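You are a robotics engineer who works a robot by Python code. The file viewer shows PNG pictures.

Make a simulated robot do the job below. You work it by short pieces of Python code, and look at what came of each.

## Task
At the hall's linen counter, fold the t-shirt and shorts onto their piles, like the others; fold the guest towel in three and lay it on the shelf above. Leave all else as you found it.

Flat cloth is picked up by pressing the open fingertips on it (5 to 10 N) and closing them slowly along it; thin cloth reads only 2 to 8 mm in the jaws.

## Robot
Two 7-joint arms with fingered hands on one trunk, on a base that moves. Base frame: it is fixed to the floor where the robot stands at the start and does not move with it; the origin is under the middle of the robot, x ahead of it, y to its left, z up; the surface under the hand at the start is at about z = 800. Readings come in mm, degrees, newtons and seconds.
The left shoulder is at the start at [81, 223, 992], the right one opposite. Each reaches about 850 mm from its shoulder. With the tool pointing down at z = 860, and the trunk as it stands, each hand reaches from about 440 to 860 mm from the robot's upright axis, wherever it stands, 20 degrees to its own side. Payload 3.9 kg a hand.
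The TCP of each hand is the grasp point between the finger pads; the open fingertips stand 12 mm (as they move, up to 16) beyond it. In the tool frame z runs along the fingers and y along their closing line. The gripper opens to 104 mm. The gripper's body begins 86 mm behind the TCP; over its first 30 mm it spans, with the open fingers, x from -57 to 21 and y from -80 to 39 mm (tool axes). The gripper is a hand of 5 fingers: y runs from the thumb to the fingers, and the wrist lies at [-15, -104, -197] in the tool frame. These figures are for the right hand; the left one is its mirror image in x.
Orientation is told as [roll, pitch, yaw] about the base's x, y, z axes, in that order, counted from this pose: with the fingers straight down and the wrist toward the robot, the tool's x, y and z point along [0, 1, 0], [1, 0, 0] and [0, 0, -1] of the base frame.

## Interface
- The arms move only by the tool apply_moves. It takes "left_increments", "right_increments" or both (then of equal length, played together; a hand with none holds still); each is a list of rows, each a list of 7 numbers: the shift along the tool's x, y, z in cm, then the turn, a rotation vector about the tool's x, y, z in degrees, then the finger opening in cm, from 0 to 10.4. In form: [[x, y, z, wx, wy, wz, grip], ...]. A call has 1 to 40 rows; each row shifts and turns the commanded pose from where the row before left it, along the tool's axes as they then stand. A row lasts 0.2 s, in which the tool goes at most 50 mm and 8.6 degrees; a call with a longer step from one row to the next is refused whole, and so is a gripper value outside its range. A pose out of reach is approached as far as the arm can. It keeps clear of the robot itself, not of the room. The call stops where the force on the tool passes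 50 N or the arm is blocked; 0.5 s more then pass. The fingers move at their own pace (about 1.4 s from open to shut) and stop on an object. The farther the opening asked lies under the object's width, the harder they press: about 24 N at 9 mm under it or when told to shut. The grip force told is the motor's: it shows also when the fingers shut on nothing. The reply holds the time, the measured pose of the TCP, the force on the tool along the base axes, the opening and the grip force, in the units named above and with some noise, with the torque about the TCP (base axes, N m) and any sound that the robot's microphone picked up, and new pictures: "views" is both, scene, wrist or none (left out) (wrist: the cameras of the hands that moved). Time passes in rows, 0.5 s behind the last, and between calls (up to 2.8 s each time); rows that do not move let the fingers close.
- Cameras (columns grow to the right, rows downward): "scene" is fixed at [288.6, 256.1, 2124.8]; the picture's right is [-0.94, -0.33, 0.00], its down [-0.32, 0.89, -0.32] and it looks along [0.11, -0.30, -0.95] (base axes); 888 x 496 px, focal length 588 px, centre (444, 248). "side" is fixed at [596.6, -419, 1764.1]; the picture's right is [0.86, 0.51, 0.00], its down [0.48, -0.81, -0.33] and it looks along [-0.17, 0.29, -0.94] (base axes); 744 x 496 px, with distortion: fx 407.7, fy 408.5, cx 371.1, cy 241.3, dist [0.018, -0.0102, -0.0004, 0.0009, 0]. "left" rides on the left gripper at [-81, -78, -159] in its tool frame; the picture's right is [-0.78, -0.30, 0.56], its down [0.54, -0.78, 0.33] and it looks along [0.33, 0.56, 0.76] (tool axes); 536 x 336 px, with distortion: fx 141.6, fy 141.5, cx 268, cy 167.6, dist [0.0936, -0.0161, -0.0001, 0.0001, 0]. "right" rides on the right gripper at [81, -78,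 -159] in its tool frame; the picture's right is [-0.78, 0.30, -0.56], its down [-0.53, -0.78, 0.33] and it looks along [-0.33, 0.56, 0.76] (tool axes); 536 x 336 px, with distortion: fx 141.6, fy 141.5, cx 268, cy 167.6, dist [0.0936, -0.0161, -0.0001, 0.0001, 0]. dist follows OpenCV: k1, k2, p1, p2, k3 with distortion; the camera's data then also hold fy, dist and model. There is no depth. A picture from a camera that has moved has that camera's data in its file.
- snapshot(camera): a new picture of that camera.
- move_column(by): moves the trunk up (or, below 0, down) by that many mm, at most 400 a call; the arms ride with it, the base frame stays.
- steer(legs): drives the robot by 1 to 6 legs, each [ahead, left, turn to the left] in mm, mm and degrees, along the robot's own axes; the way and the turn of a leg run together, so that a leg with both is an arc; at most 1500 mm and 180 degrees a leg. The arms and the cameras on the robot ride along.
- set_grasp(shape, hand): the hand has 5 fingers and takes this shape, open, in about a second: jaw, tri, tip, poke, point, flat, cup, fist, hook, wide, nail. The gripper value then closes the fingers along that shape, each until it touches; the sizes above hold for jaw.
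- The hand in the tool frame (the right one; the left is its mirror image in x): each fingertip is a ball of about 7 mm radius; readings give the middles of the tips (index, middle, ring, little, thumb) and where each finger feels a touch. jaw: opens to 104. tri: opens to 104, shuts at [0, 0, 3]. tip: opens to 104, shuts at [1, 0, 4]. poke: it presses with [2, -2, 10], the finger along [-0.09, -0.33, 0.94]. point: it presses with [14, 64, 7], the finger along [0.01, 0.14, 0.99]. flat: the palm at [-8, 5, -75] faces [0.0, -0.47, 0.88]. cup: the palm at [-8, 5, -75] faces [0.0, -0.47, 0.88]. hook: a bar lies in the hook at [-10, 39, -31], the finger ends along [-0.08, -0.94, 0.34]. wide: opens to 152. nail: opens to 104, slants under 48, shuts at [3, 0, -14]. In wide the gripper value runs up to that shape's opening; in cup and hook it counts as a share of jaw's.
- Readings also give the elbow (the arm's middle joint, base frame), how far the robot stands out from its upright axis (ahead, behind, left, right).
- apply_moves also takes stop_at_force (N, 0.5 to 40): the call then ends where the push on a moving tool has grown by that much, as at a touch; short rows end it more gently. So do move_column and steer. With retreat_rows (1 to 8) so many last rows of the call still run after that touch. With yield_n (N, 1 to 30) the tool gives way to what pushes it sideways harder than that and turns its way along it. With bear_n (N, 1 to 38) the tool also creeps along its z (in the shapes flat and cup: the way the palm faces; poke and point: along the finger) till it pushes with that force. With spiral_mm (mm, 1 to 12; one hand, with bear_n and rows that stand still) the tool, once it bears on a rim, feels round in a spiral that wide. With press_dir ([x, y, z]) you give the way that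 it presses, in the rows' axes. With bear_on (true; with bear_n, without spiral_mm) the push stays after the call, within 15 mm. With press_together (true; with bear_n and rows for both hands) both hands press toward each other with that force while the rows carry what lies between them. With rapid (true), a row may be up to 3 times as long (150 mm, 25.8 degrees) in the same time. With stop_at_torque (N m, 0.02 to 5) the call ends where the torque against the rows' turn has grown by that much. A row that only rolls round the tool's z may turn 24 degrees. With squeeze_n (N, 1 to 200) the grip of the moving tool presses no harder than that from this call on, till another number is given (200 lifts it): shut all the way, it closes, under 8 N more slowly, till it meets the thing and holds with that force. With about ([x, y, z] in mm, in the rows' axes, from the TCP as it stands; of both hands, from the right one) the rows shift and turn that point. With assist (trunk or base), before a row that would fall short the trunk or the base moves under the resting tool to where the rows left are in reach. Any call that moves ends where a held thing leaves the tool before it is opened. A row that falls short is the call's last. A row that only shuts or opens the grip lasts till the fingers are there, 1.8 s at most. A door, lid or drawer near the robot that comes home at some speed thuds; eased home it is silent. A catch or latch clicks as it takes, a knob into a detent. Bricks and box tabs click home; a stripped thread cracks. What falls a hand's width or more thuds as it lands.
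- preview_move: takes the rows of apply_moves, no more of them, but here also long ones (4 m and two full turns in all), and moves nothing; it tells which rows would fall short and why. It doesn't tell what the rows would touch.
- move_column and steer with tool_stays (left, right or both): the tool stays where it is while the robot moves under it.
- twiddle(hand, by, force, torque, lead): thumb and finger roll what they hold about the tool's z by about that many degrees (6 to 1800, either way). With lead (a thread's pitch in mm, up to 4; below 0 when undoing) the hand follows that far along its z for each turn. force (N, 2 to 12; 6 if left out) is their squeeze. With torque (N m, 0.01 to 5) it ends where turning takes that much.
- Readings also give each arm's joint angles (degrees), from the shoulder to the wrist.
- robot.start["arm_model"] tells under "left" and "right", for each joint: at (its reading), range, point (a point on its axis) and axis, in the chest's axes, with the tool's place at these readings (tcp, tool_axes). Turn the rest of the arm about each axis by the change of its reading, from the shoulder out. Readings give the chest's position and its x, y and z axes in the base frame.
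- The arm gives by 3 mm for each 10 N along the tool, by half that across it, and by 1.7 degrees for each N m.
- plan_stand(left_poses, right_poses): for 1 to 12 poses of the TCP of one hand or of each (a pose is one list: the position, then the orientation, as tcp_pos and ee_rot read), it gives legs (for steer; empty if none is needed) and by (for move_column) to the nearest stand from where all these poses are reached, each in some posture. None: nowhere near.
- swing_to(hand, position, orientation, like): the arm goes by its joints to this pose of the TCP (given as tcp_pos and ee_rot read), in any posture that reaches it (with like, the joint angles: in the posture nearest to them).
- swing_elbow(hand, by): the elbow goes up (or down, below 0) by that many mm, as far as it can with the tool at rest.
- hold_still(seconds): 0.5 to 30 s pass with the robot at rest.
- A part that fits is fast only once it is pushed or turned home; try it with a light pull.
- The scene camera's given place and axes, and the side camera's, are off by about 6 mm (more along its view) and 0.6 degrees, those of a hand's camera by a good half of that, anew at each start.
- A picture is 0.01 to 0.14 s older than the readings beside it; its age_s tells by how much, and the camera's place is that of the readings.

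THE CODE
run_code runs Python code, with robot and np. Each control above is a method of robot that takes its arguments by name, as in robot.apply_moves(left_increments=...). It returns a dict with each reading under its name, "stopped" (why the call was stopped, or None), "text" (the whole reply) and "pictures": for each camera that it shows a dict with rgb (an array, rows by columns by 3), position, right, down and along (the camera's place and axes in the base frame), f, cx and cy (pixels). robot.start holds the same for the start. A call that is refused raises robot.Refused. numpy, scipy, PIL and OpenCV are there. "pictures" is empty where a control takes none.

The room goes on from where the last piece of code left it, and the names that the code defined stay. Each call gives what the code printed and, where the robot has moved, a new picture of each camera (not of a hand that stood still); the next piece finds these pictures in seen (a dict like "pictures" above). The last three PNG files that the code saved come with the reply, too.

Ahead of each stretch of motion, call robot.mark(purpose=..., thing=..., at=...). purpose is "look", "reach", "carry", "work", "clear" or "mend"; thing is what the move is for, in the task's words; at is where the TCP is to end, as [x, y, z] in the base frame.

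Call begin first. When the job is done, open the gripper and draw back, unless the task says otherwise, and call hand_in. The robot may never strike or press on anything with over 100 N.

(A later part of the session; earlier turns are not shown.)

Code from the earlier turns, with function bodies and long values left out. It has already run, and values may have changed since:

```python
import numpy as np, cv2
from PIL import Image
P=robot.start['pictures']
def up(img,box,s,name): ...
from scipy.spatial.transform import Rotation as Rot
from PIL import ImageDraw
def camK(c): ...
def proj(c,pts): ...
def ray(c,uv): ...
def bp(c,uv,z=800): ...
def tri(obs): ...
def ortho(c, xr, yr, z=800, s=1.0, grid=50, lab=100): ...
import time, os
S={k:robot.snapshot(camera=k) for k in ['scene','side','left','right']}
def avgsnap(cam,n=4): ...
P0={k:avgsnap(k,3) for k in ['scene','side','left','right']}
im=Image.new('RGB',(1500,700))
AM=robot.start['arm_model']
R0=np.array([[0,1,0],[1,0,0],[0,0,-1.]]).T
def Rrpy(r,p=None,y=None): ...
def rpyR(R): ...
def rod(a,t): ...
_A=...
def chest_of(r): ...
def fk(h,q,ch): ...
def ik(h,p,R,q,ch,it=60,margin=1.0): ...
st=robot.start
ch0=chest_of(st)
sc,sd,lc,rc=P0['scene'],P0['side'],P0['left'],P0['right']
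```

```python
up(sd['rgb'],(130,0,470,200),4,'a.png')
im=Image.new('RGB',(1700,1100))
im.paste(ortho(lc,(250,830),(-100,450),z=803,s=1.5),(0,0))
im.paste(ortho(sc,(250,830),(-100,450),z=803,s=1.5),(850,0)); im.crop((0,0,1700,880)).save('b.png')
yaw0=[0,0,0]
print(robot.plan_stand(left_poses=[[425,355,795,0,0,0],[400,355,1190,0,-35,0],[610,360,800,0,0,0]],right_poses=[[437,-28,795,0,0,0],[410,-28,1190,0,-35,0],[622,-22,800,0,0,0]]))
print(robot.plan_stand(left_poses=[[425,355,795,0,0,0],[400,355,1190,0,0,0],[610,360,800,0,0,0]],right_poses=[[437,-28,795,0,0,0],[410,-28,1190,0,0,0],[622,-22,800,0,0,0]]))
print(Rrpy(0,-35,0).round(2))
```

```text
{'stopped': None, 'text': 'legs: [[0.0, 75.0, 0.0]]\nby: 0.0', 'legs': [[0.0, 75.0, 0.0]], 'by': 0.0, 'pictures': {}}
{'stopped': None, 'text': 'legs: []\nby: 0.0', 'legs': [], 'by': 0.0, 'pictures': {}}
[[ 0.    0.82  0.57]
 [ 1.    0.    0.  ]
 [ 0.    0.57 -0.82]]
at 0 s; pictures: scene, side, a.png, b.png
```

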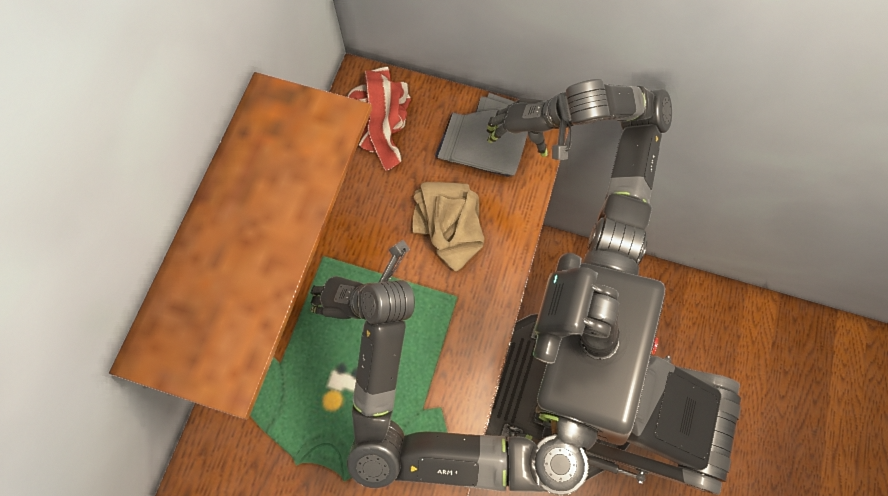

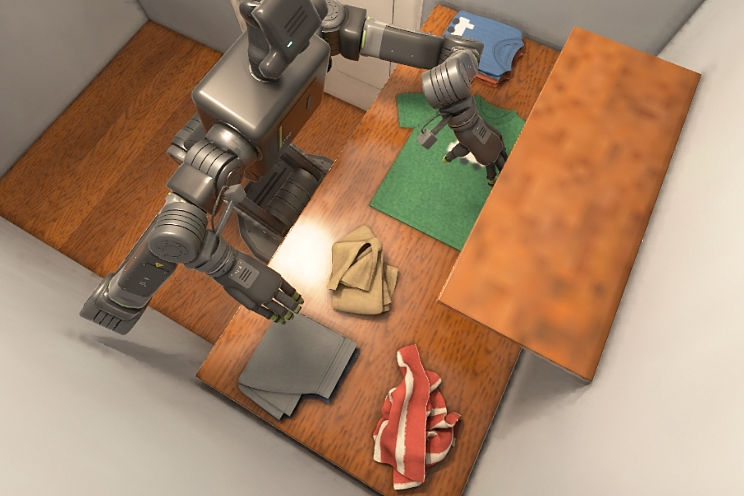

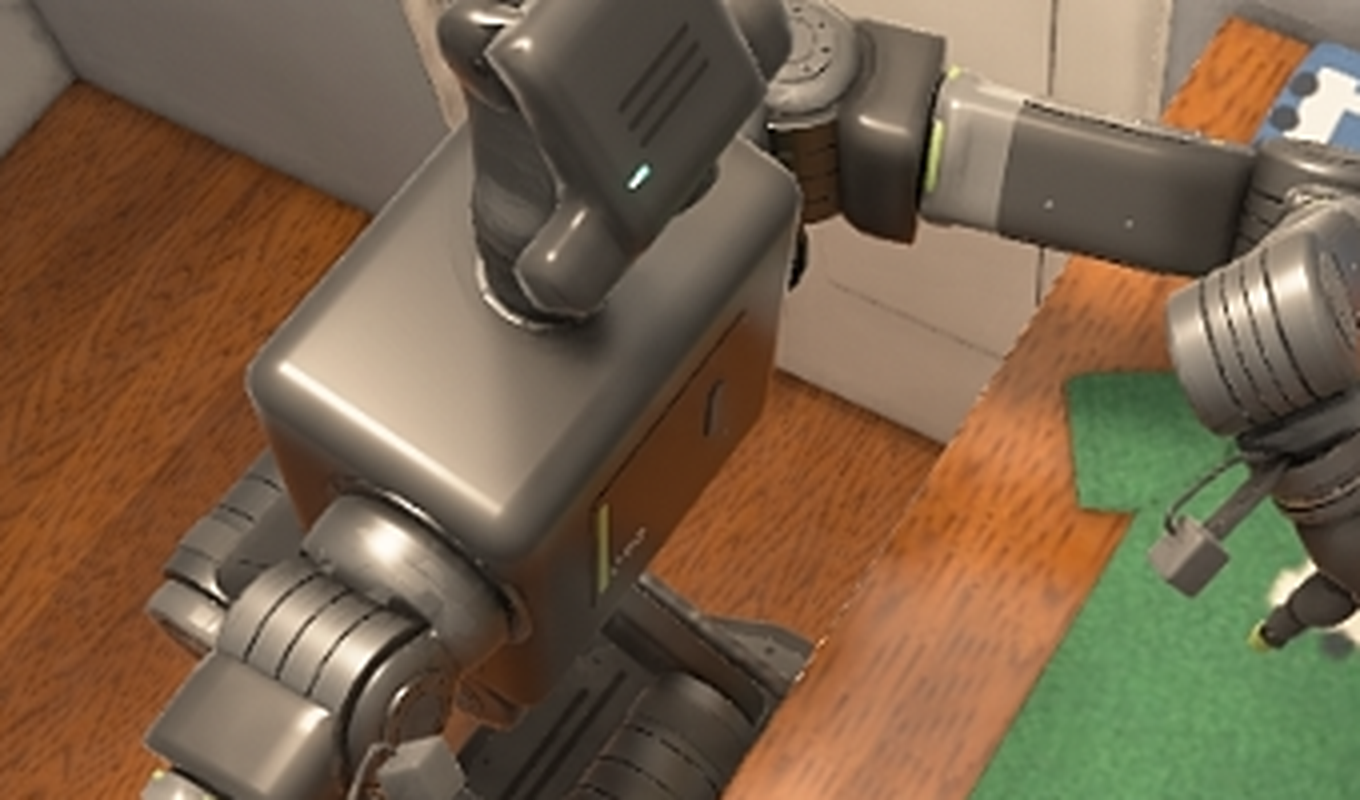

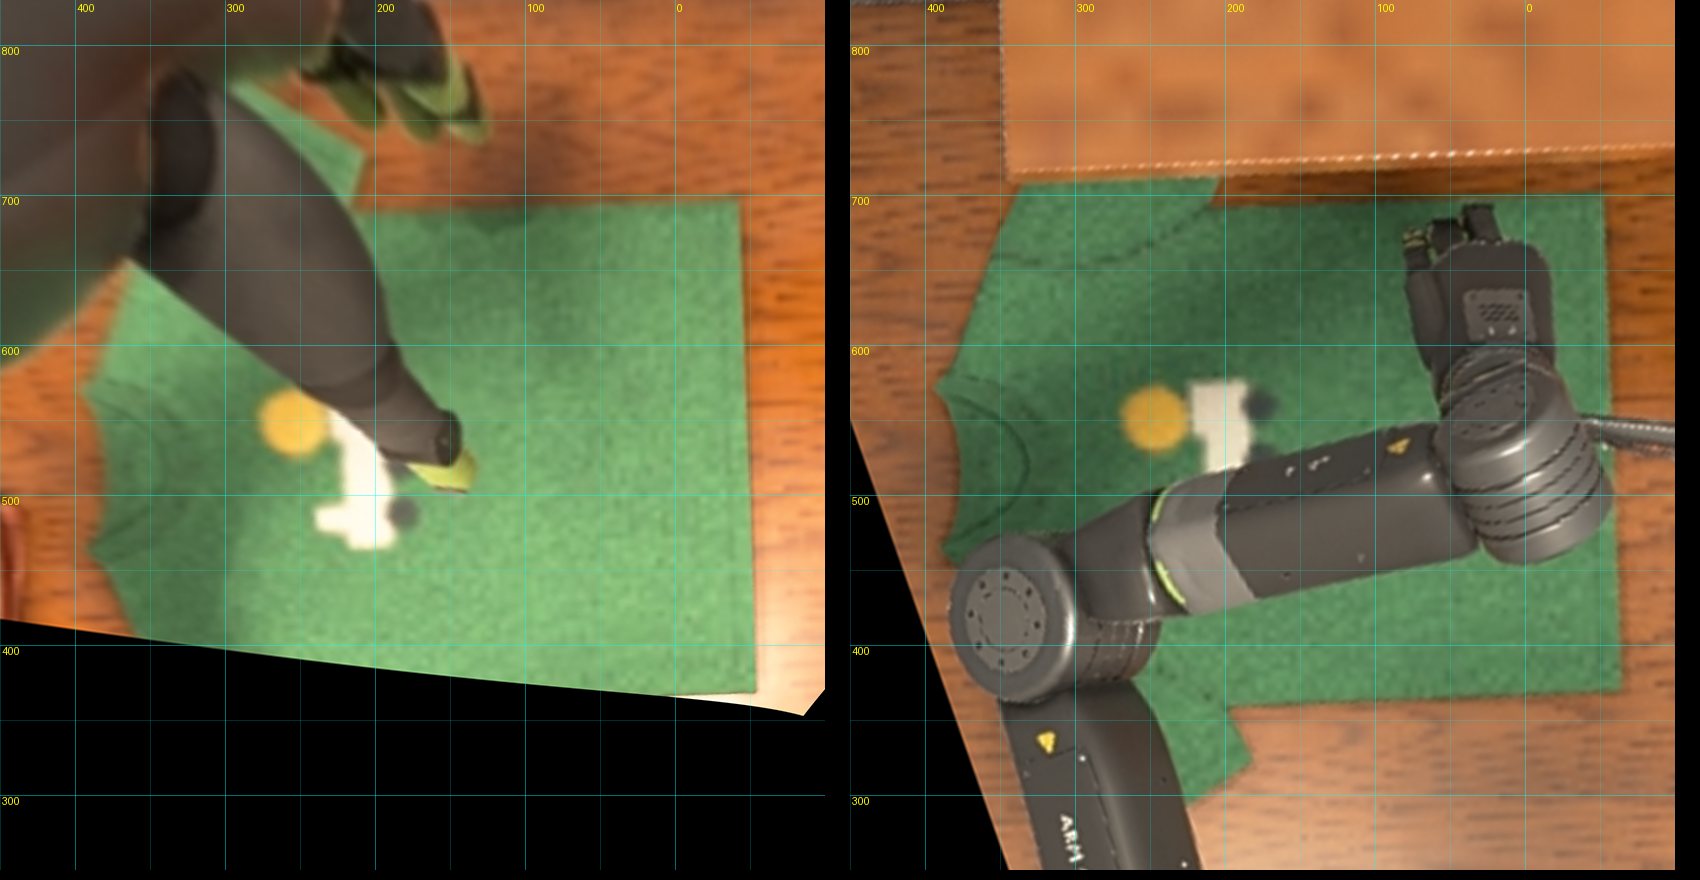

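```python
rng=np.random.default_rng(0)
def chest_guess(x,y,z,pitch,yaw=0):
    return (np.array([x,y,z],float),Rot.from_euler('yz',[pitch,yaw],degrees=True).as_matrix())
def scan(h,p,rpy,ch,n=25):
    out=[];rg=_A[h]['rg']
    for i in range(n):
        q=np.array(_A[h]['q0'])+rng.normal(0,1,7)*np.array([50,35,60,20,50,40,50]);q=np.clip(q,rg[:,0]+2,rg[:,1]-2)
        q,e,pts=ik(h,np.array(p,float),Rrpy(rpy),q,ch,it=40)
        if e<1: out.append((min((q-rg[:,0]).min(),(rg[:,1]-q).min()),q,pts))
    out.sort(key=lambda a:-a[0]);return out
def show(h,p,rpy,ch,k=3):
    o=scan(h,p,rpy,ch)
    print(h,p,rpy,len(o))
    for a in o[::max(1,len(o)//k)][:k]: print('    m%.0f'%a[0],a[1].round(0),'elb',a[2][3].round(0))
t=time.time()
for ch in [chest_guess(10,80,1003,14.5),chest_guess(-20,80,1200,5)]:
    print('---',ch[0])
    for p,r in [((425,355,795),(0,0,0)),((380,355,1190),(0,-35,0)),((610,360,800),(0,0,0))]: show('left',p,r,ch)
    for p,r in [((437,-28,795),(0,0,0)),((390,-28,1190),(0,-35,0)),((622,-22,800),(0,0,0))]: show('right',p,r,ch)
print(time.time()-t)
print(robot.preview_move(left_increments=[[29.3,-12.8,17.4,0,0,0,5]],right_increments=[[34.4,9.7,19.9,0,0,0,5]]))
```

```text
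--- [  10.   80. 1003.]
left (425, 355, 795) (0, 0, 0) 24
    m9 [ 143.   72. -133.  135.   58.  -62.   71.] elb [ 147.  611. 1053.]
    m9 [ 46.  60. -21. 135.  50. -94.  48.] elb [154. 583. 855.]
    m9 [ 85.  75. -69. 135.  57. -76.  61.] elb [146. 616. 965.]
left (380, 355, 1190) (0, -35, 0) 19
    m19 [148.  67. -63. 123.  81. -96.  53.] elb [ 146.  599. 1096.]
    m15 [ 139.   65.  -53.  123.   79. -100.   52.] elb [ 166.  594. 1088.]
    m3 [ 124.   57.  -32.  123.   72. -112.   49.] elb [ 220.  572. 1069.]
left (610, 360, 800) (0, 0, 0) 24
    m51 [103.  53. -87.  93.  64. -64.  45.] elb [261. 554. 987.]
    m35 [ 78.  46. -50.  93.  50. -80.  35.] elb [265. 531. 898.]
    m28 [ 70.  40. -35.  93.  43. -87.  28.] elb [270. 506. 858.]
right (437, -28, 795) (0, 0, 0) 25
    m7 [  75.   35.  -58.  130.   41. -108.   71.] elb [ 296. -315.  865.]
    m3 [  69.   31.  -51.  130.   36. -112.   66.] elb [ 290. -299.  835.]
    m1 [-45. 146.  56. 130.  60. -66. 104.] elb [ 294. -312. 1127.]
right (390, -28, 1190) (0, -35, 0) 24
    m14 [156.  39. -75. 121.  77. -99.  79.] elb [ 211. -333. 1205.]
    m6 [  3. 141.  73. 121.  88. -77.  82.] elb [ 106. -331. 1254.]
    m3 [ 12. 144.  63. 121.  92. -68.  82.] elb [  68. -319. 1268.]
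right (622, -22, 800) (0, 0, 0) 11
    m35 [ 95.  28. -75.  88.  50. -80.  58.] elb [ 343. -280.  948.]
    m24 [ 80.  21. -51.  88.  35. -91.  46.] elb [ 336. -246.  873.]
    m21 [ 76.  18. -44.  88.  29. -94.  41.] elb [ 332. -228.  853.]
--- [ -20.   80. 1200.]
left (425, 355, 795) (0, 0, 0) 24
    m28 [  77.   64. -110.  116.   23.  -50.   84.] elb [ 172.  589. 1139.]
    m28 [  6.  28.  -8. 116.  18. -75.  19.] elb [ 43. 456. 905.]
    m18 [  92.   60. -129.  116.   20.  -47.   95.] elb [ 198.  579. 1175.]
left (380, 355, 1190) (0, -35, 0) 0
left (610, 360, 800) (0, 0, 0) 25
    m65 [ 67.  42. -81.  73.  47. -45.  45.] elb [ 247.  510. 1080.]
    m58 [ 49.  35. -45.  73.  35. -57.  28.] elb [ 221.  479. 1004.]
    m48 [ 41.  25. -24.  73.  25. -64.  15.] elb [210. 435. 963.]
right (437, -28, 795) (0, 0, 0) 13
    m32 [ 31.  28. -51. 112.   8. -83.  55.] elb [ 158. -284.  934.]
    m32 [ 27.  26. -46. 112.   6. -83.  50.] elb [ 146. -271.  922.]
    m31 [ 19.  17. -34. 112.  -0. -84.  38.] elb [ 112. -225.  892.]
right (390, -28, 1190) (0, -35, 0) 0
right (622, -22, 800) (0, 0, 0) 14
    m43 [ 66.  20. -76.  67.  33. -58.  56.] elb [ 295. -237. 1046.]
    m36 [ 52.  13. -48.  67.  18. -65.  40.] elb [ 264. -202.  985.]
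    m24 [ 43.   1. -24.  67.   2. -68.  23.] elb [ 237. -142.  950.]
4.480653762817383
{'stopped': None, 'text': 'right hand would fall short: row 1 (row 1: joint 4 at its end (1 is at the shoulder); short by 269.0 mm and 0.0 degrees; another posture of the arm reaches the last pose; with assist the robot looks for a place from which the rows are in reach)\nleft fingertips at the last pose, as now bent (base frame): [[482.0, 349.0, 793.0], [483.0, 366.0, 792.0], [484.0, 383.0, 796.0], [481.0, 398.0, 815.0], [365.0, 355.0, 794.0]]\nright fingertips at the last pose, as now bent (base frame): [[493.0, -22.0, 792.0], [494.0, -39.0, 791.0], [494.0, -56.0, 795.0], [492.0, -71.0, 814.0], [376.0, -28.0, 793.0]]', 'right hand would fall short': 'row 1 (row 1: joint 4 at its end (1 is at the shoulder); short by 269.0 mm and 0.0 degrees; another posture of the arm reaches the last pose; with assist the robot looks for a place from which the rows are in reach)', 'left fingertips at the last pose, as now bent (base frame)': [[482.0, 349.0, 793.0], [483.0, 366.0, 792.0], [484.0, 383.0, 796.0], [481.0, 398.0, 815.0], [365.0, 355.0, 794.0]], 'right fingertips at the last pose, as now bent (base frame)': [[493.0, -22.0, 792.0], [494.0, -39.0, 791.0], [494.0, -56.0, 795.0], [492.0, -71.0, 814.0], [376.0, -28.0, 793.0]], 'pictures': {}}
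at 0 s; pictures: scene, side
```

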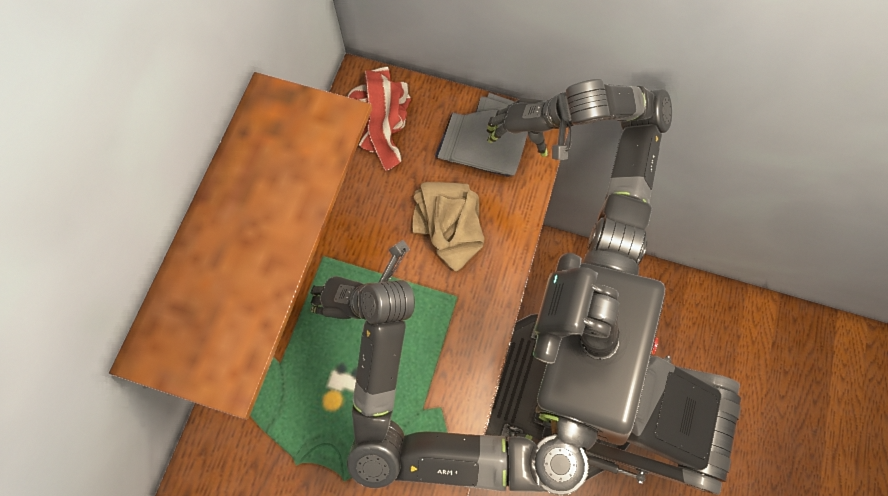

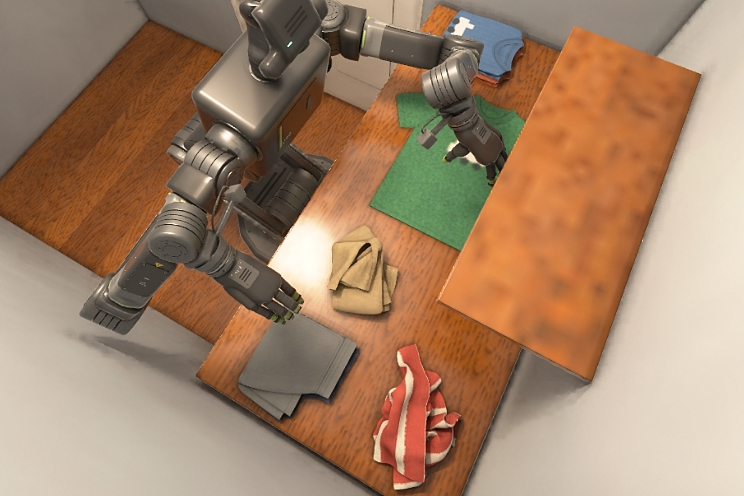

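```python
from scipy.optimize import minimize
def margins(h,q):
    rg=_A[h]['rg'];return np.minimum(q-rg[:,0],rg[:,1]-q)
def ikopt(h,p,R,q,ch,steps=6,gain=6):
    # track, then drift away from limits in the null space
    q,e,pts=ik(h,p,R,q,ch,it=40)
    rg=_A[h]['rg']
    for k in range(steps):
        pp,RR,pts,ax=fk(h,q,ch)
        J=np.r_[np.cross(ax,pp-pts).T,200*ax.T]
        n=np.linalg.svd(J)[2][-1]
        g=np.exp(-(q-rg[:,0])/15)-np.exp(-(rg[:,1]-q)/15)
        if pts[3][2]<900: g=g+ 0.02*(900-pts[3][2])/50*np.r_[np.cross(ax[:3],pts[3]-pts[:3])[:,2]/300,0,0,0,0]*10
        s=n@g
        q2,e2,pts2=ik(h,p,R,q+n*np.clip(s*60,-gain,gain),ch,it=15)
        if e2<max(1,e+0.2): q,e,pts=q2,e2,pts2
    return q,e,pts
seedq={'left':np.array([60,45,-55,100,45,-80,40.]),'right':np.array([60,35,-55,100,40,-85,55.])}
def evalstand(ch,poses):
    res={}
    for h in poses:
        q=seedq[h];o=[]
        for p,r in poses[h]:
            q,e,pts=ikopt(h,np.array(p,float),Rrpy(r),q,ch,steps=8)
            m=margins(h,q);o.append('%s%d(j%d)'%('!%d '%e if e>1.5 else '',m.min(),m.argmin()+1))
        res[h]=o
    return res
poses={'left':[((422,343,795),(0,0,0)),((290,343,1185),(0,-20,0)),((460,345,980),(0,-10,0)),((620,350,800),(0,0,0))],
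       'right':[((437,-28,795),(0,0,0)),((305,-28,1185),(0,-20,0)),((475,-26,980),(0,-10,0)),((635,-22,800),(0,0,0))]}
for sz in [1003,1100,1200]:
    for sx in [-60,-100,-140]:
        print(sx,sz,evalstand(chest_guess(sx,100,sz,14.5 if sz<1050 else 8),poses))
```

```text
-60 1003 {'left': ['22(j4)', '9(j6)', '31(j4)', '53(j6)'], 'right': ['26(j4)', '11(j6)', '32(j6)', '44(j2)']}
-100 1003 {'left': ['30(j4)', '12(j6)', '36(j6)', '52(j4)'], 'right': ['29(j6)', '14(j6)', '35(j6)', '36(j2)']}
-140 1003 {'left': ['35(j6)', '15(j6)', '39(j6)', '27(j4)'], 'right': ['31(j6)', '17(j6)', '37(j6)', '!6 1(j4)']}
-60 1100 {'left': ['25(j4)', '9(j4)', '24(j4)', '59(j2)'], 'right': ['29(j4)', '13(j4)', '29(j4)', '42(j2)']}
-100 1100 {'left': ['33(j4)', '14(j4)', '33(j4)', '49(j4)'], 'right': ['34(j6)', '18(j4)', '38(j4)', '34(j2)']}
-140 1100 {'left': ['42(j4)', '20(j4)', '42(j4)', '21(j4)'], 'right': ['37(j6)', '21(j6)', '43(j6)', '!15 16(j4)']}
-60 1200 {'left': ['34(j4)', '!22 1(j4)', '23(j4)', '53(j2)'], 'right': ['38(j4)', '!7 1(j4)', '28(j4)', '37(j2)']}
-100 1200 {'left': ['42(j4)', '!2 1(j4)', '32(j4)', '34(j4)'], 'right': ['44(j6)', '4(j4)', '37(j4)', '15(j4)']}
-140 1200 {'left': ['51(j4)', '6(j4)', '41(j4)', '!22 16(j4)'], 'right': ['47(j6)', '11(j4)', '47(j4)', '!45 16(j4)']}
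at 0 s; pictures: none, as the robot has not moved
```

```python
from scipy.interpolate import PchipInterpolator
from scipy.spatial.transform import Slerp
HS=['left','right']
ST={'r':robot.start,'grip':{'left':10.4,'right':10.4}}
LOG=[]
def upd(r,quiet=False):
    d=dict(ST['r']); d.update({k:v for k,v in r.items() if k not in('pictures',)}); ST['r']=d; LOG.append(r)
    if not quiet: rep(r)
    return r
def rep(r):
    print('t',r.get('clock'),'stopped:',r.get('stopped'))
    for h in HS:
        if h+'_tcp_pos' in r: print(' ',h,r[h+'_tcp_pos'],r[h+'_ee_rot'],'F',r[h+'_force'],'op',r[h+'_opening'],'gf',r[h+'_gripper_force'],'elb',np.round(r[h+'_elbow']),'q',np.round(r[h+'_joint angles']))
    known=('stopped','text','clock','pictures','chest axes')
    for k,v in r.items():
        if k in known: continue
        if any(k==h+s for h in HS for s in ['_tcp_pos','_ee_rot','_force','_torque','_opening','_gripper_force','_shape','_fingertips','_joint angles','_elbow']): continue
        print('  ',k,':',v)
def cur(h):
    r=ST['r'];return np.array(r[h+'_tcp_pos'],float),Rrpy(r[h+'_ee_rot'])
def asR(r): 
    r=np.asarray(r,float);return r if r.shape==(3,3) else Rrpy(r)
def plan(step=35,astep=7,ease=True,start=None,**wp):
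    # wp[h]=list of (pos,rot or None,grip cm or None); returns dense poses
    hs=[h for h in HS if wp.get(h)]
    K={}
    for h in hs:
        p,R=cur(h) if not start or h not in start else start[h];g=ST['grip'][h];L=[(p,R,g)]
        for w in wp[h]:
            p=L[-1][0] if w[0] is None else np.array(w[0],float)
            R=L[-1][1] if len(w)<2 or w[1] is None else asR(w[1])
            g=L[-1][2] if len(w)<3 or w[2] is None else w[2]
            L.append((p,R,g))
        K[h]=L
    n=len(K[hs[0]]);assert all(len(K[h])==n for h in hs)
    c=[0]
    for i in range(1,n):
        c.append(c[-1]+max([0.3]+[max(np.linalg.norm(K[h][i][0]-K[h][i-1][0])/step,np.degrees(Rot.from_matrix(K[h][i][1]@K[h][i-1][1].T).magnitude())/astep) for h in hs]))
    c=np.array(c);N=int(np.ceil(c[-1]))+(2 if ease and c[-1]>1.5 else 0)
    while True:
        v=np.ones(N)
        if ease and N>=4: v[0]=v[-1]=0.35;v[1]=v[-2]=0.75
        s=np.cumsum(v)/v.sum()*c[-1];s[-1]=c[-1]
        out={};ok=True
        for h in hs:
            Pp=PchipInterpolator(c,np.array([k[0] for k in K[h]]))(s) if n>2 else np.array([K[h][0][0]+(K[h][1][0]-K[h][0][0])*x/c[-1] for x in s])
            RR=Slerp(c,Rot.from_matrix([k[1] for k in K[h]]))(s).as_matrix()
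            G=np.array([K[h][min(n-1,np.searchsorted(c,x-1e-9))][2] for x in s])
            seq=[K[h][0]]+list(zip(Pp,RR,G));out[h]=seq
            for a,b in zip(seq,seq[1:]):
                if np.linalg.norm(b[0]-a[0])>49 or np.degrees(Rot.from_matrix(a[1].T@b[1]).magnitude())>8.4: ok=False
        if ok: return out
        N+=1
def torows(seq):
    return [[*(a[1].T@(b[0]-a[0])/10).round(3).tolist(),*Rot.from_matrix(a[1].T@b[1]).as_rotvec(degrees=True).round(3).tolist(),float(b[2])] for a,b in zip(seq,seq[1:])]
def preview(pl):
    rows={h+'_increments':torows(s) for h,s in pl.items()}
    n=len(next(iter(rows.values())))
    if n>40:
        k=int(np.ceil(n/40));rows={h+'_increments':torows(s[:-1:k]+[s[-1]]) for h,s in pl.items()}
    t=robot.preview_move(**rows)['text'];t='\n'.join(l for l in t.split('\n') if 'fingertips at' not in l);print('preview',n,'rows:',t);return t
def run(pl,quiet=False,**kw):
    rows={h:torows(s) for h,s in pl.items()};n=len(next(iter(rows.values())))
    for i in range(0,n,40):
        r=robot.apply_moves(**{h+'_increments':v[i:i+40] for h,v in rows.items()},**kw)
        for h in rows: ST['grip'][h]=rows[h][min(n,i+40)-1][6]
        upd(r,quiet and not r['stopped'])
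        if r['stopped']:break
    return r
def simtrack(pl,ch=None,q0=None,verbose=True):
    ch=ch or chest_of(ST['r']);res={}
    for h,seq in pl.items():
        q=np.array((q0 or {}).get(h,ST['r'][h+'_joint angles']),float);E=[];W=[];M=[];Er=[]
        for p,R,g in seq[1:]:
            q,e,pts=ikopt(h,p,R,q,ch,steps=1,gain=3);E.append(pts[3]);W.append(pts[5]);M.append(margins(h,q).min());Er.append(e)
        E=np.array(E);W=np.array(W);res[h]=q
        if verbose: print(h,'err %.0f minmargin %.0f'%(max(Er),min(M)),'elbow range',E.min(0).round(),E.max(0).round(),'end elb',E[-1].round(),'q',q.round())
    return res
robot.mark(purpose='reach',thing='t-shirt',at=[422,343,880])
r=upd(robot.steer(legs=[[-135,55,0]]))
pl=plan(left=[((422,340,850),(0,0,2),6.0)],right=[((437,-28,850),(0,0,2),6.0)])
preview(pl);simtrack(pl)
```

```text
t 1.7 stopped: None
  left [416.7, 114.3, 970.4] [0.0, 0.1, -0.1] F [0.5, -0.2, -1.4] op 103.6 gf 0.1 elb [261. 365. 984.] q [ 100.   18.  -51.  101.   52. -115.   60.]
  right [200.0, -318.3, 994.9] [0.1, 0.1, -0.1] F [-0.1, -0.3, -0.1] op 103.6 gf 0.1 elb [ -45. -496.  980.] q [  13.   85.   55.  131.   98. -106.   38.]
   trunk travel left (down, up) : [-125.0, 266.0]
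   robot x, y, heading : [-138.8, 56.4, -0.1]
   stands out : [629.0, 440.0, 382.0, 620.0]
   chest position : [-92.7, 55.0, 1003.3]
preview 14 rows: every row is in reach
left err 0 minmargin 2 elbow range [110. 378. 981.] [259. 563. 990.] end elb [110. 563. 982.] q [ 99.  63. -72. 113.  64. -79.  51.]
right err 4 minmargin 1 elbow range [ -45. -495.  986.] [ 222. -335. 1169.] end elb [ 222. -335. 1043.] q [-65. 146.  87. 107.  64. -78.  74.]
at 2 s; pictures: scene, right, left, side
```

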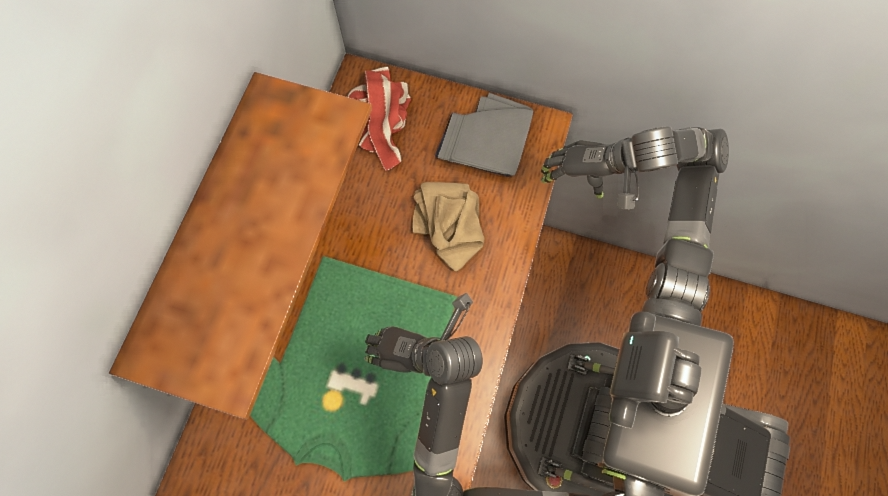

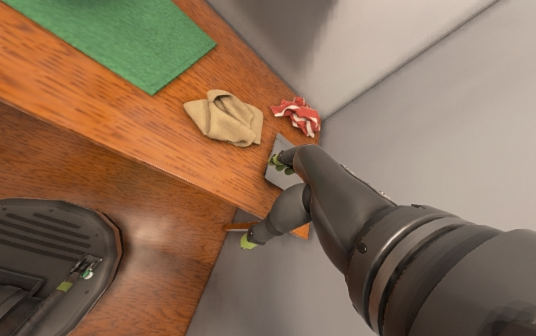

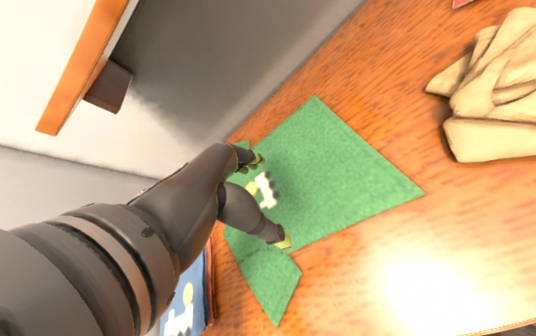

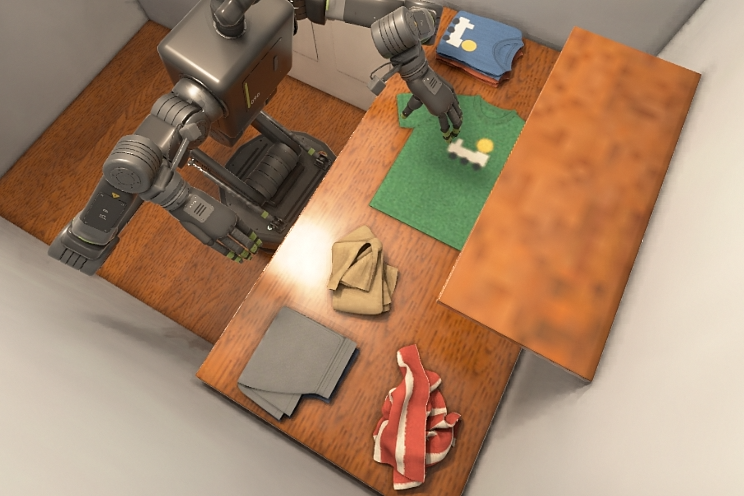

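```python
P1={k:avgsnap(k,3) for k in ['scene','side','left','right']}
im=Image.new('RGB',(1700,900))
im.paste(ortho(P1['side'],(230,580),(380,700),z=835,s=2.5,grid=50,lab=50),(0,0))
im.paste(ortho(P1['scene'],(270,620),(-650,-310),z=820,s=2.5,grid=50,lab=50),(820,0)); im.save('a.png')
up(P1['side']['rgb'],(420,0,550,100),9,'b.png')
up(P1['left']['rgb'],(130,200,330,336),6,'c.png')
ch=chest_of(ST['r'])
show('right',(425,-45,920),(0,0,2),ch,6)
```

```text
right (425, -45, 920) (0, 0, 2) 24
    m26 [115.  35. -80. 106.  68. -89.  68.] elb [ 219. -340. 1046.]
    m10 [  97.   29.  -57.  106.   55. -105.   59.] elb [ 238. -313.  966.]
    m3 [-55. 144.  88. 106.  74. -81.  70.] elb [ 205. -342. 1088.]
    m2 [-47. 145.  77. 106.  79. -74.  72.] elb [ 192. -338. 1125.]
    m1 [-44. 146.  73. 106.  80. -71.  73.] elb [ 188. -335. 1135.]
    m1 [-44. 146.  74. 106.  80. -71.  73.] elb [ 188. -335. 1135.]
at 2 s; pictures: a.png, b.png, c.png
```

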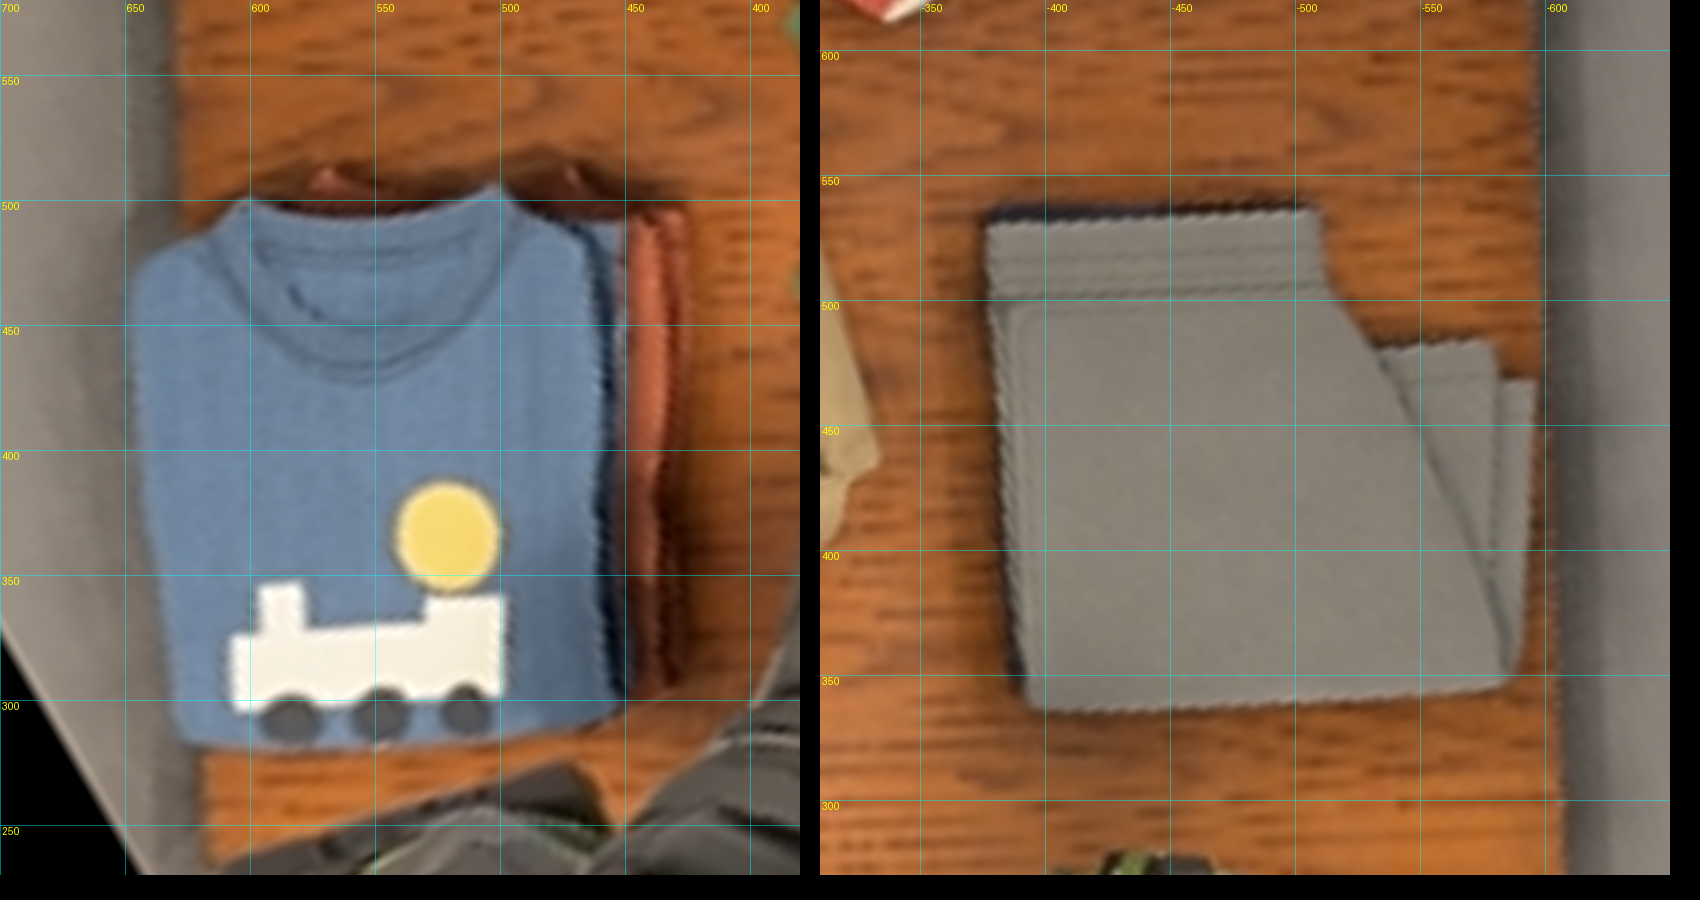

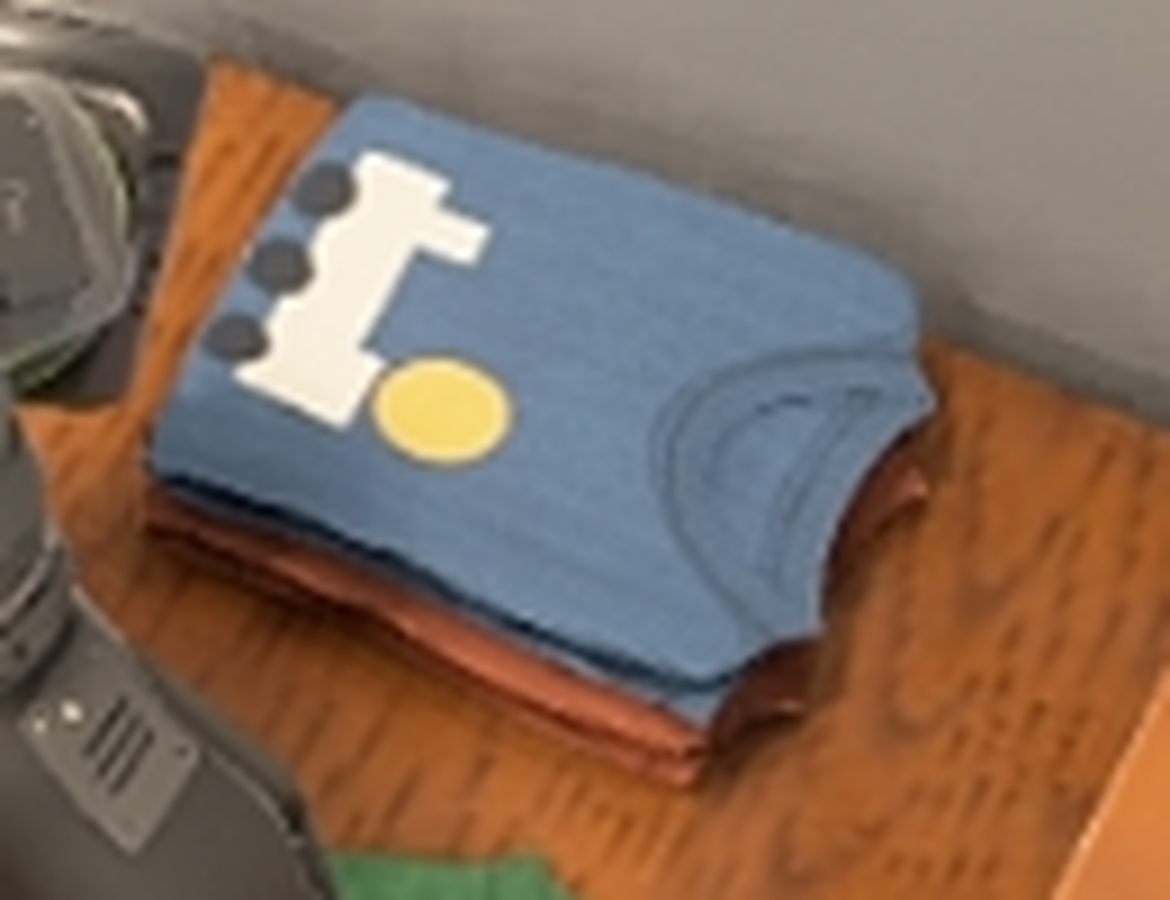

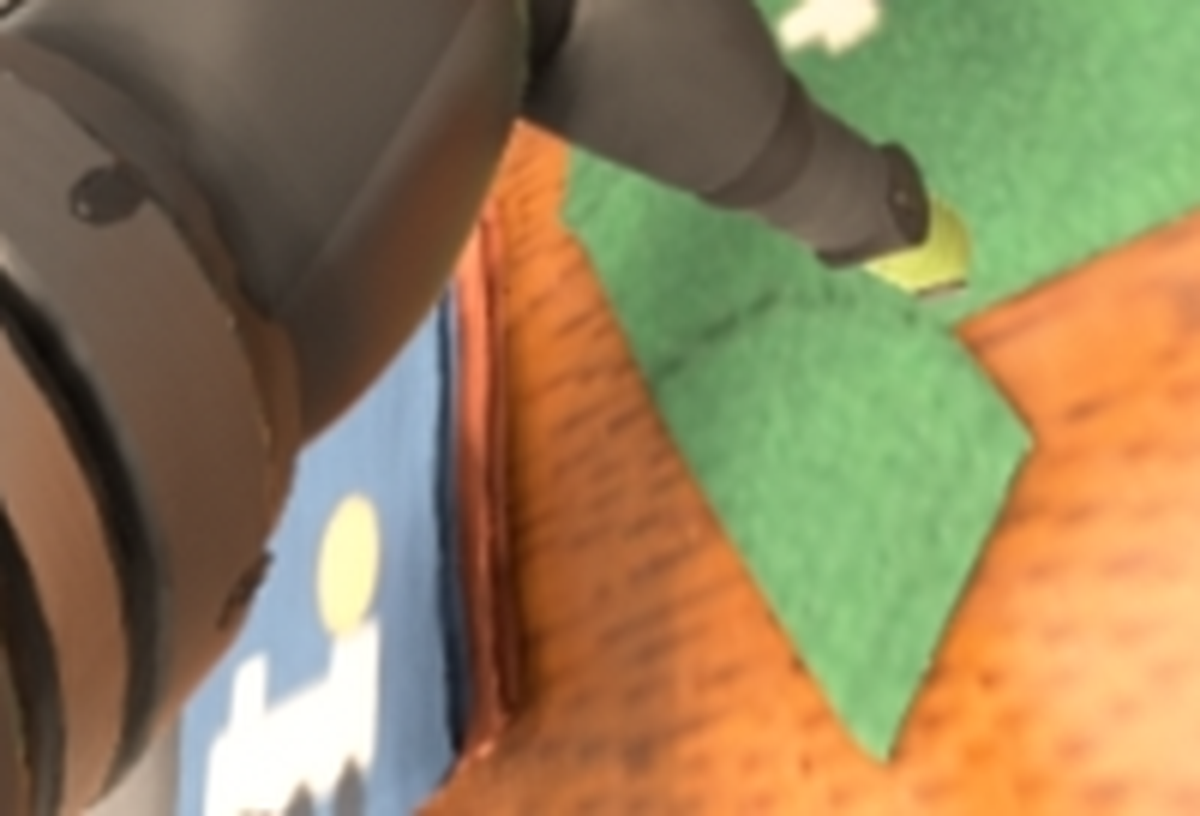

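```python
robot.mark(purpose='reach',thing='t-shirt hem',at=[437,-28,810])
r=upd(robot.swing_to(hand='right',position=[430,-36,905],orientation=[0,0,2],like=[103,32,-68,106,60,-97,63]))
robot.mark(purpose='reach',thing='t-shirt shoulder',at=[422,342,810])
pl=plan(left=[((422,342,840),(0,0,2),6.0)],right=[((437,-28,840),(0,0,2),6.0)])
if 'every row' in preview(pl): r=run(pl)
```

```text
t 6.6 stopped: None
  left [416.9, 116.3, 971.0] [0.0, 0.2, -0.1] F [-0.2, 0.5, 1.0] op 103.6 gf 0.1 elb [260. 367. 982.] q [ 100.   18.  -51.  101.   52. -115.   60.]
  right [430.1, -35.7, 905.5] [0.3, 0.0, 1.9] F [0.0, -0.2, -0.2] op 103.5 gf 0.0 elb [ 231. -323.  997.] q [104.  31. -69. 106.  60. -96.  65.]
   trunk travel left (down, up) : [-125.0, 266.0]
   robot x, y, heading : [-138.9, 56.5, -0.1]
   stands out : [643.0, 439.0, 383.0, 449.0]
   chest position : [-92.2, 55.5, 1003.8]
preview 10 rows: every row is in reach
t 9.6 stopped: None
  left [420.7, 343.6, 840.4] [0.3, -0.2, 2.2] F [0.0, -0.3, 0.0] op 60.1 gf 0.0 elb [112. 560. 953.] q [ 87.  62. -60. 114.  60. -82.  49.]
  right [437.8, -27.6, 839.8] [-0.4, 0.0, 1.9] F [0.0, 0.1, -0.5] op 61.1 gf 0.0 elb [ 230. -321.  963.] q [ 97.  31. -73. 106.  53. -91.  67.]
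   left joints allow a turn about the tool's z of : [200.0, -150.0]
   right joints allow a turn about the tool's z of : [140.0, -170.0]
   trunk travel left (down, up) : [-125.0, 266.0]
   robot x, y, heading : [-138.9, 56.5, -0.1]
   stands out : [643.0, 440.0, 581.0, 446.0]
   chest position : [-93.9, 55.3, 1003.4]
at 10 s; pictures: scene, right, left, side
```

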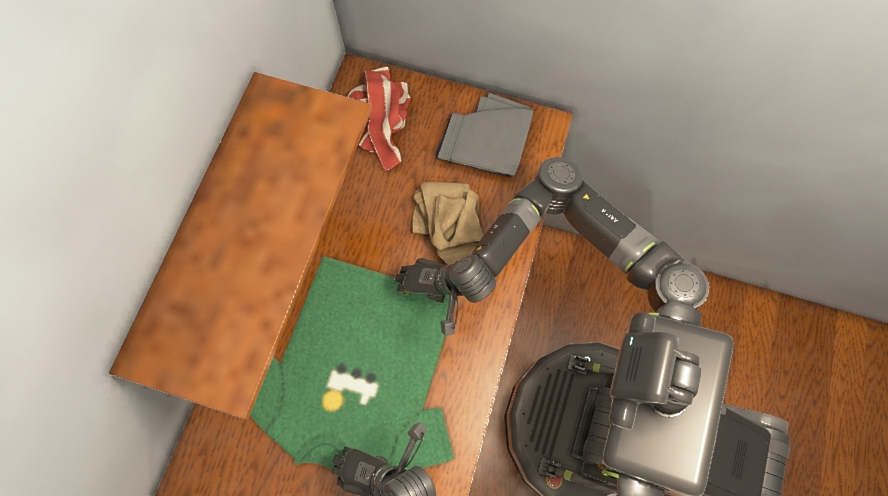

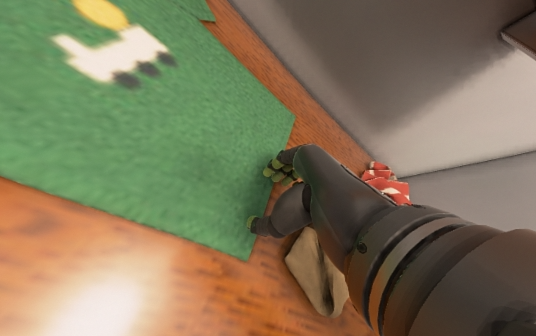

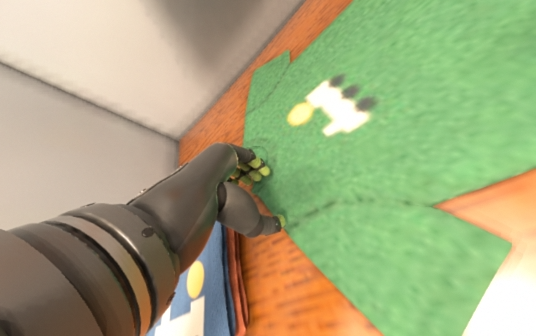

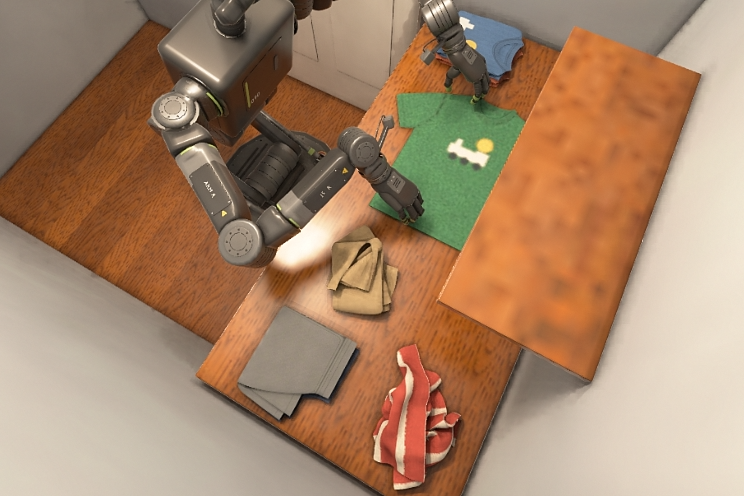

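```python
def tips(h,r=None):
    r=r or ST['r'];return np.array(r[h+'_tcp_pos'])+np.array(r[h+'_fingertips'])@Rrpy(r[h+'_ee_rot']).T
def omark(im,pts,xr,yr,s,col=(255,0,255),rad=4):
    d=ImageDraw.Draw(im)
    for p in pts:
        j=(yr[1]-p[1])*s;i=(xr[1]-p[0])*s;d.ellipse([j-rad,i-rad,j+rad,i+rad],outline=col)
    return im
def multi(cams,xr,yr,z=803,s=1.5,name='a.png',marks=None,cols=2,grid=50,lab=50):
    ims=[ortho(c,xr,yr,z=z,s=s,grid=grid,lab=lab) for c in cams]
    if marks is not None: ims=[omark(i,marks,xr,yr,s) for i in ims]
    w,h=ims[0].size;rows=(len(ims)+cols-1)//cols
    out=Image.new('RGB',((w+6)*min(cols,len(ims)),(h+6)*rows))
    for k,i in enumerate(ims): out.paste(i,((k%cols)*(w+6),(k//cols)*(h+6)))
    out.save(name)
P2=dict(seen)
T=np.r_[tips('left'),tips('right')];print(T.round())
multi([P2['left'],P2['right'],P2['scene'],P2['side']],(240,760),(-120,440),marks=T,s=1.4)
```

```text
[[458. 339. 837.]
 [457. 356. 837.]
 [458. 373. 841.]
 [458. 387. 854.]
 [384. 342. 838.]
 [474. -21. 835.]
 [475. -38. 836.]
 [477. -53. 839.]
 [475. -68. 851.]
 [400. -29. 837.]]
at 10 s; pictures: a.png
```

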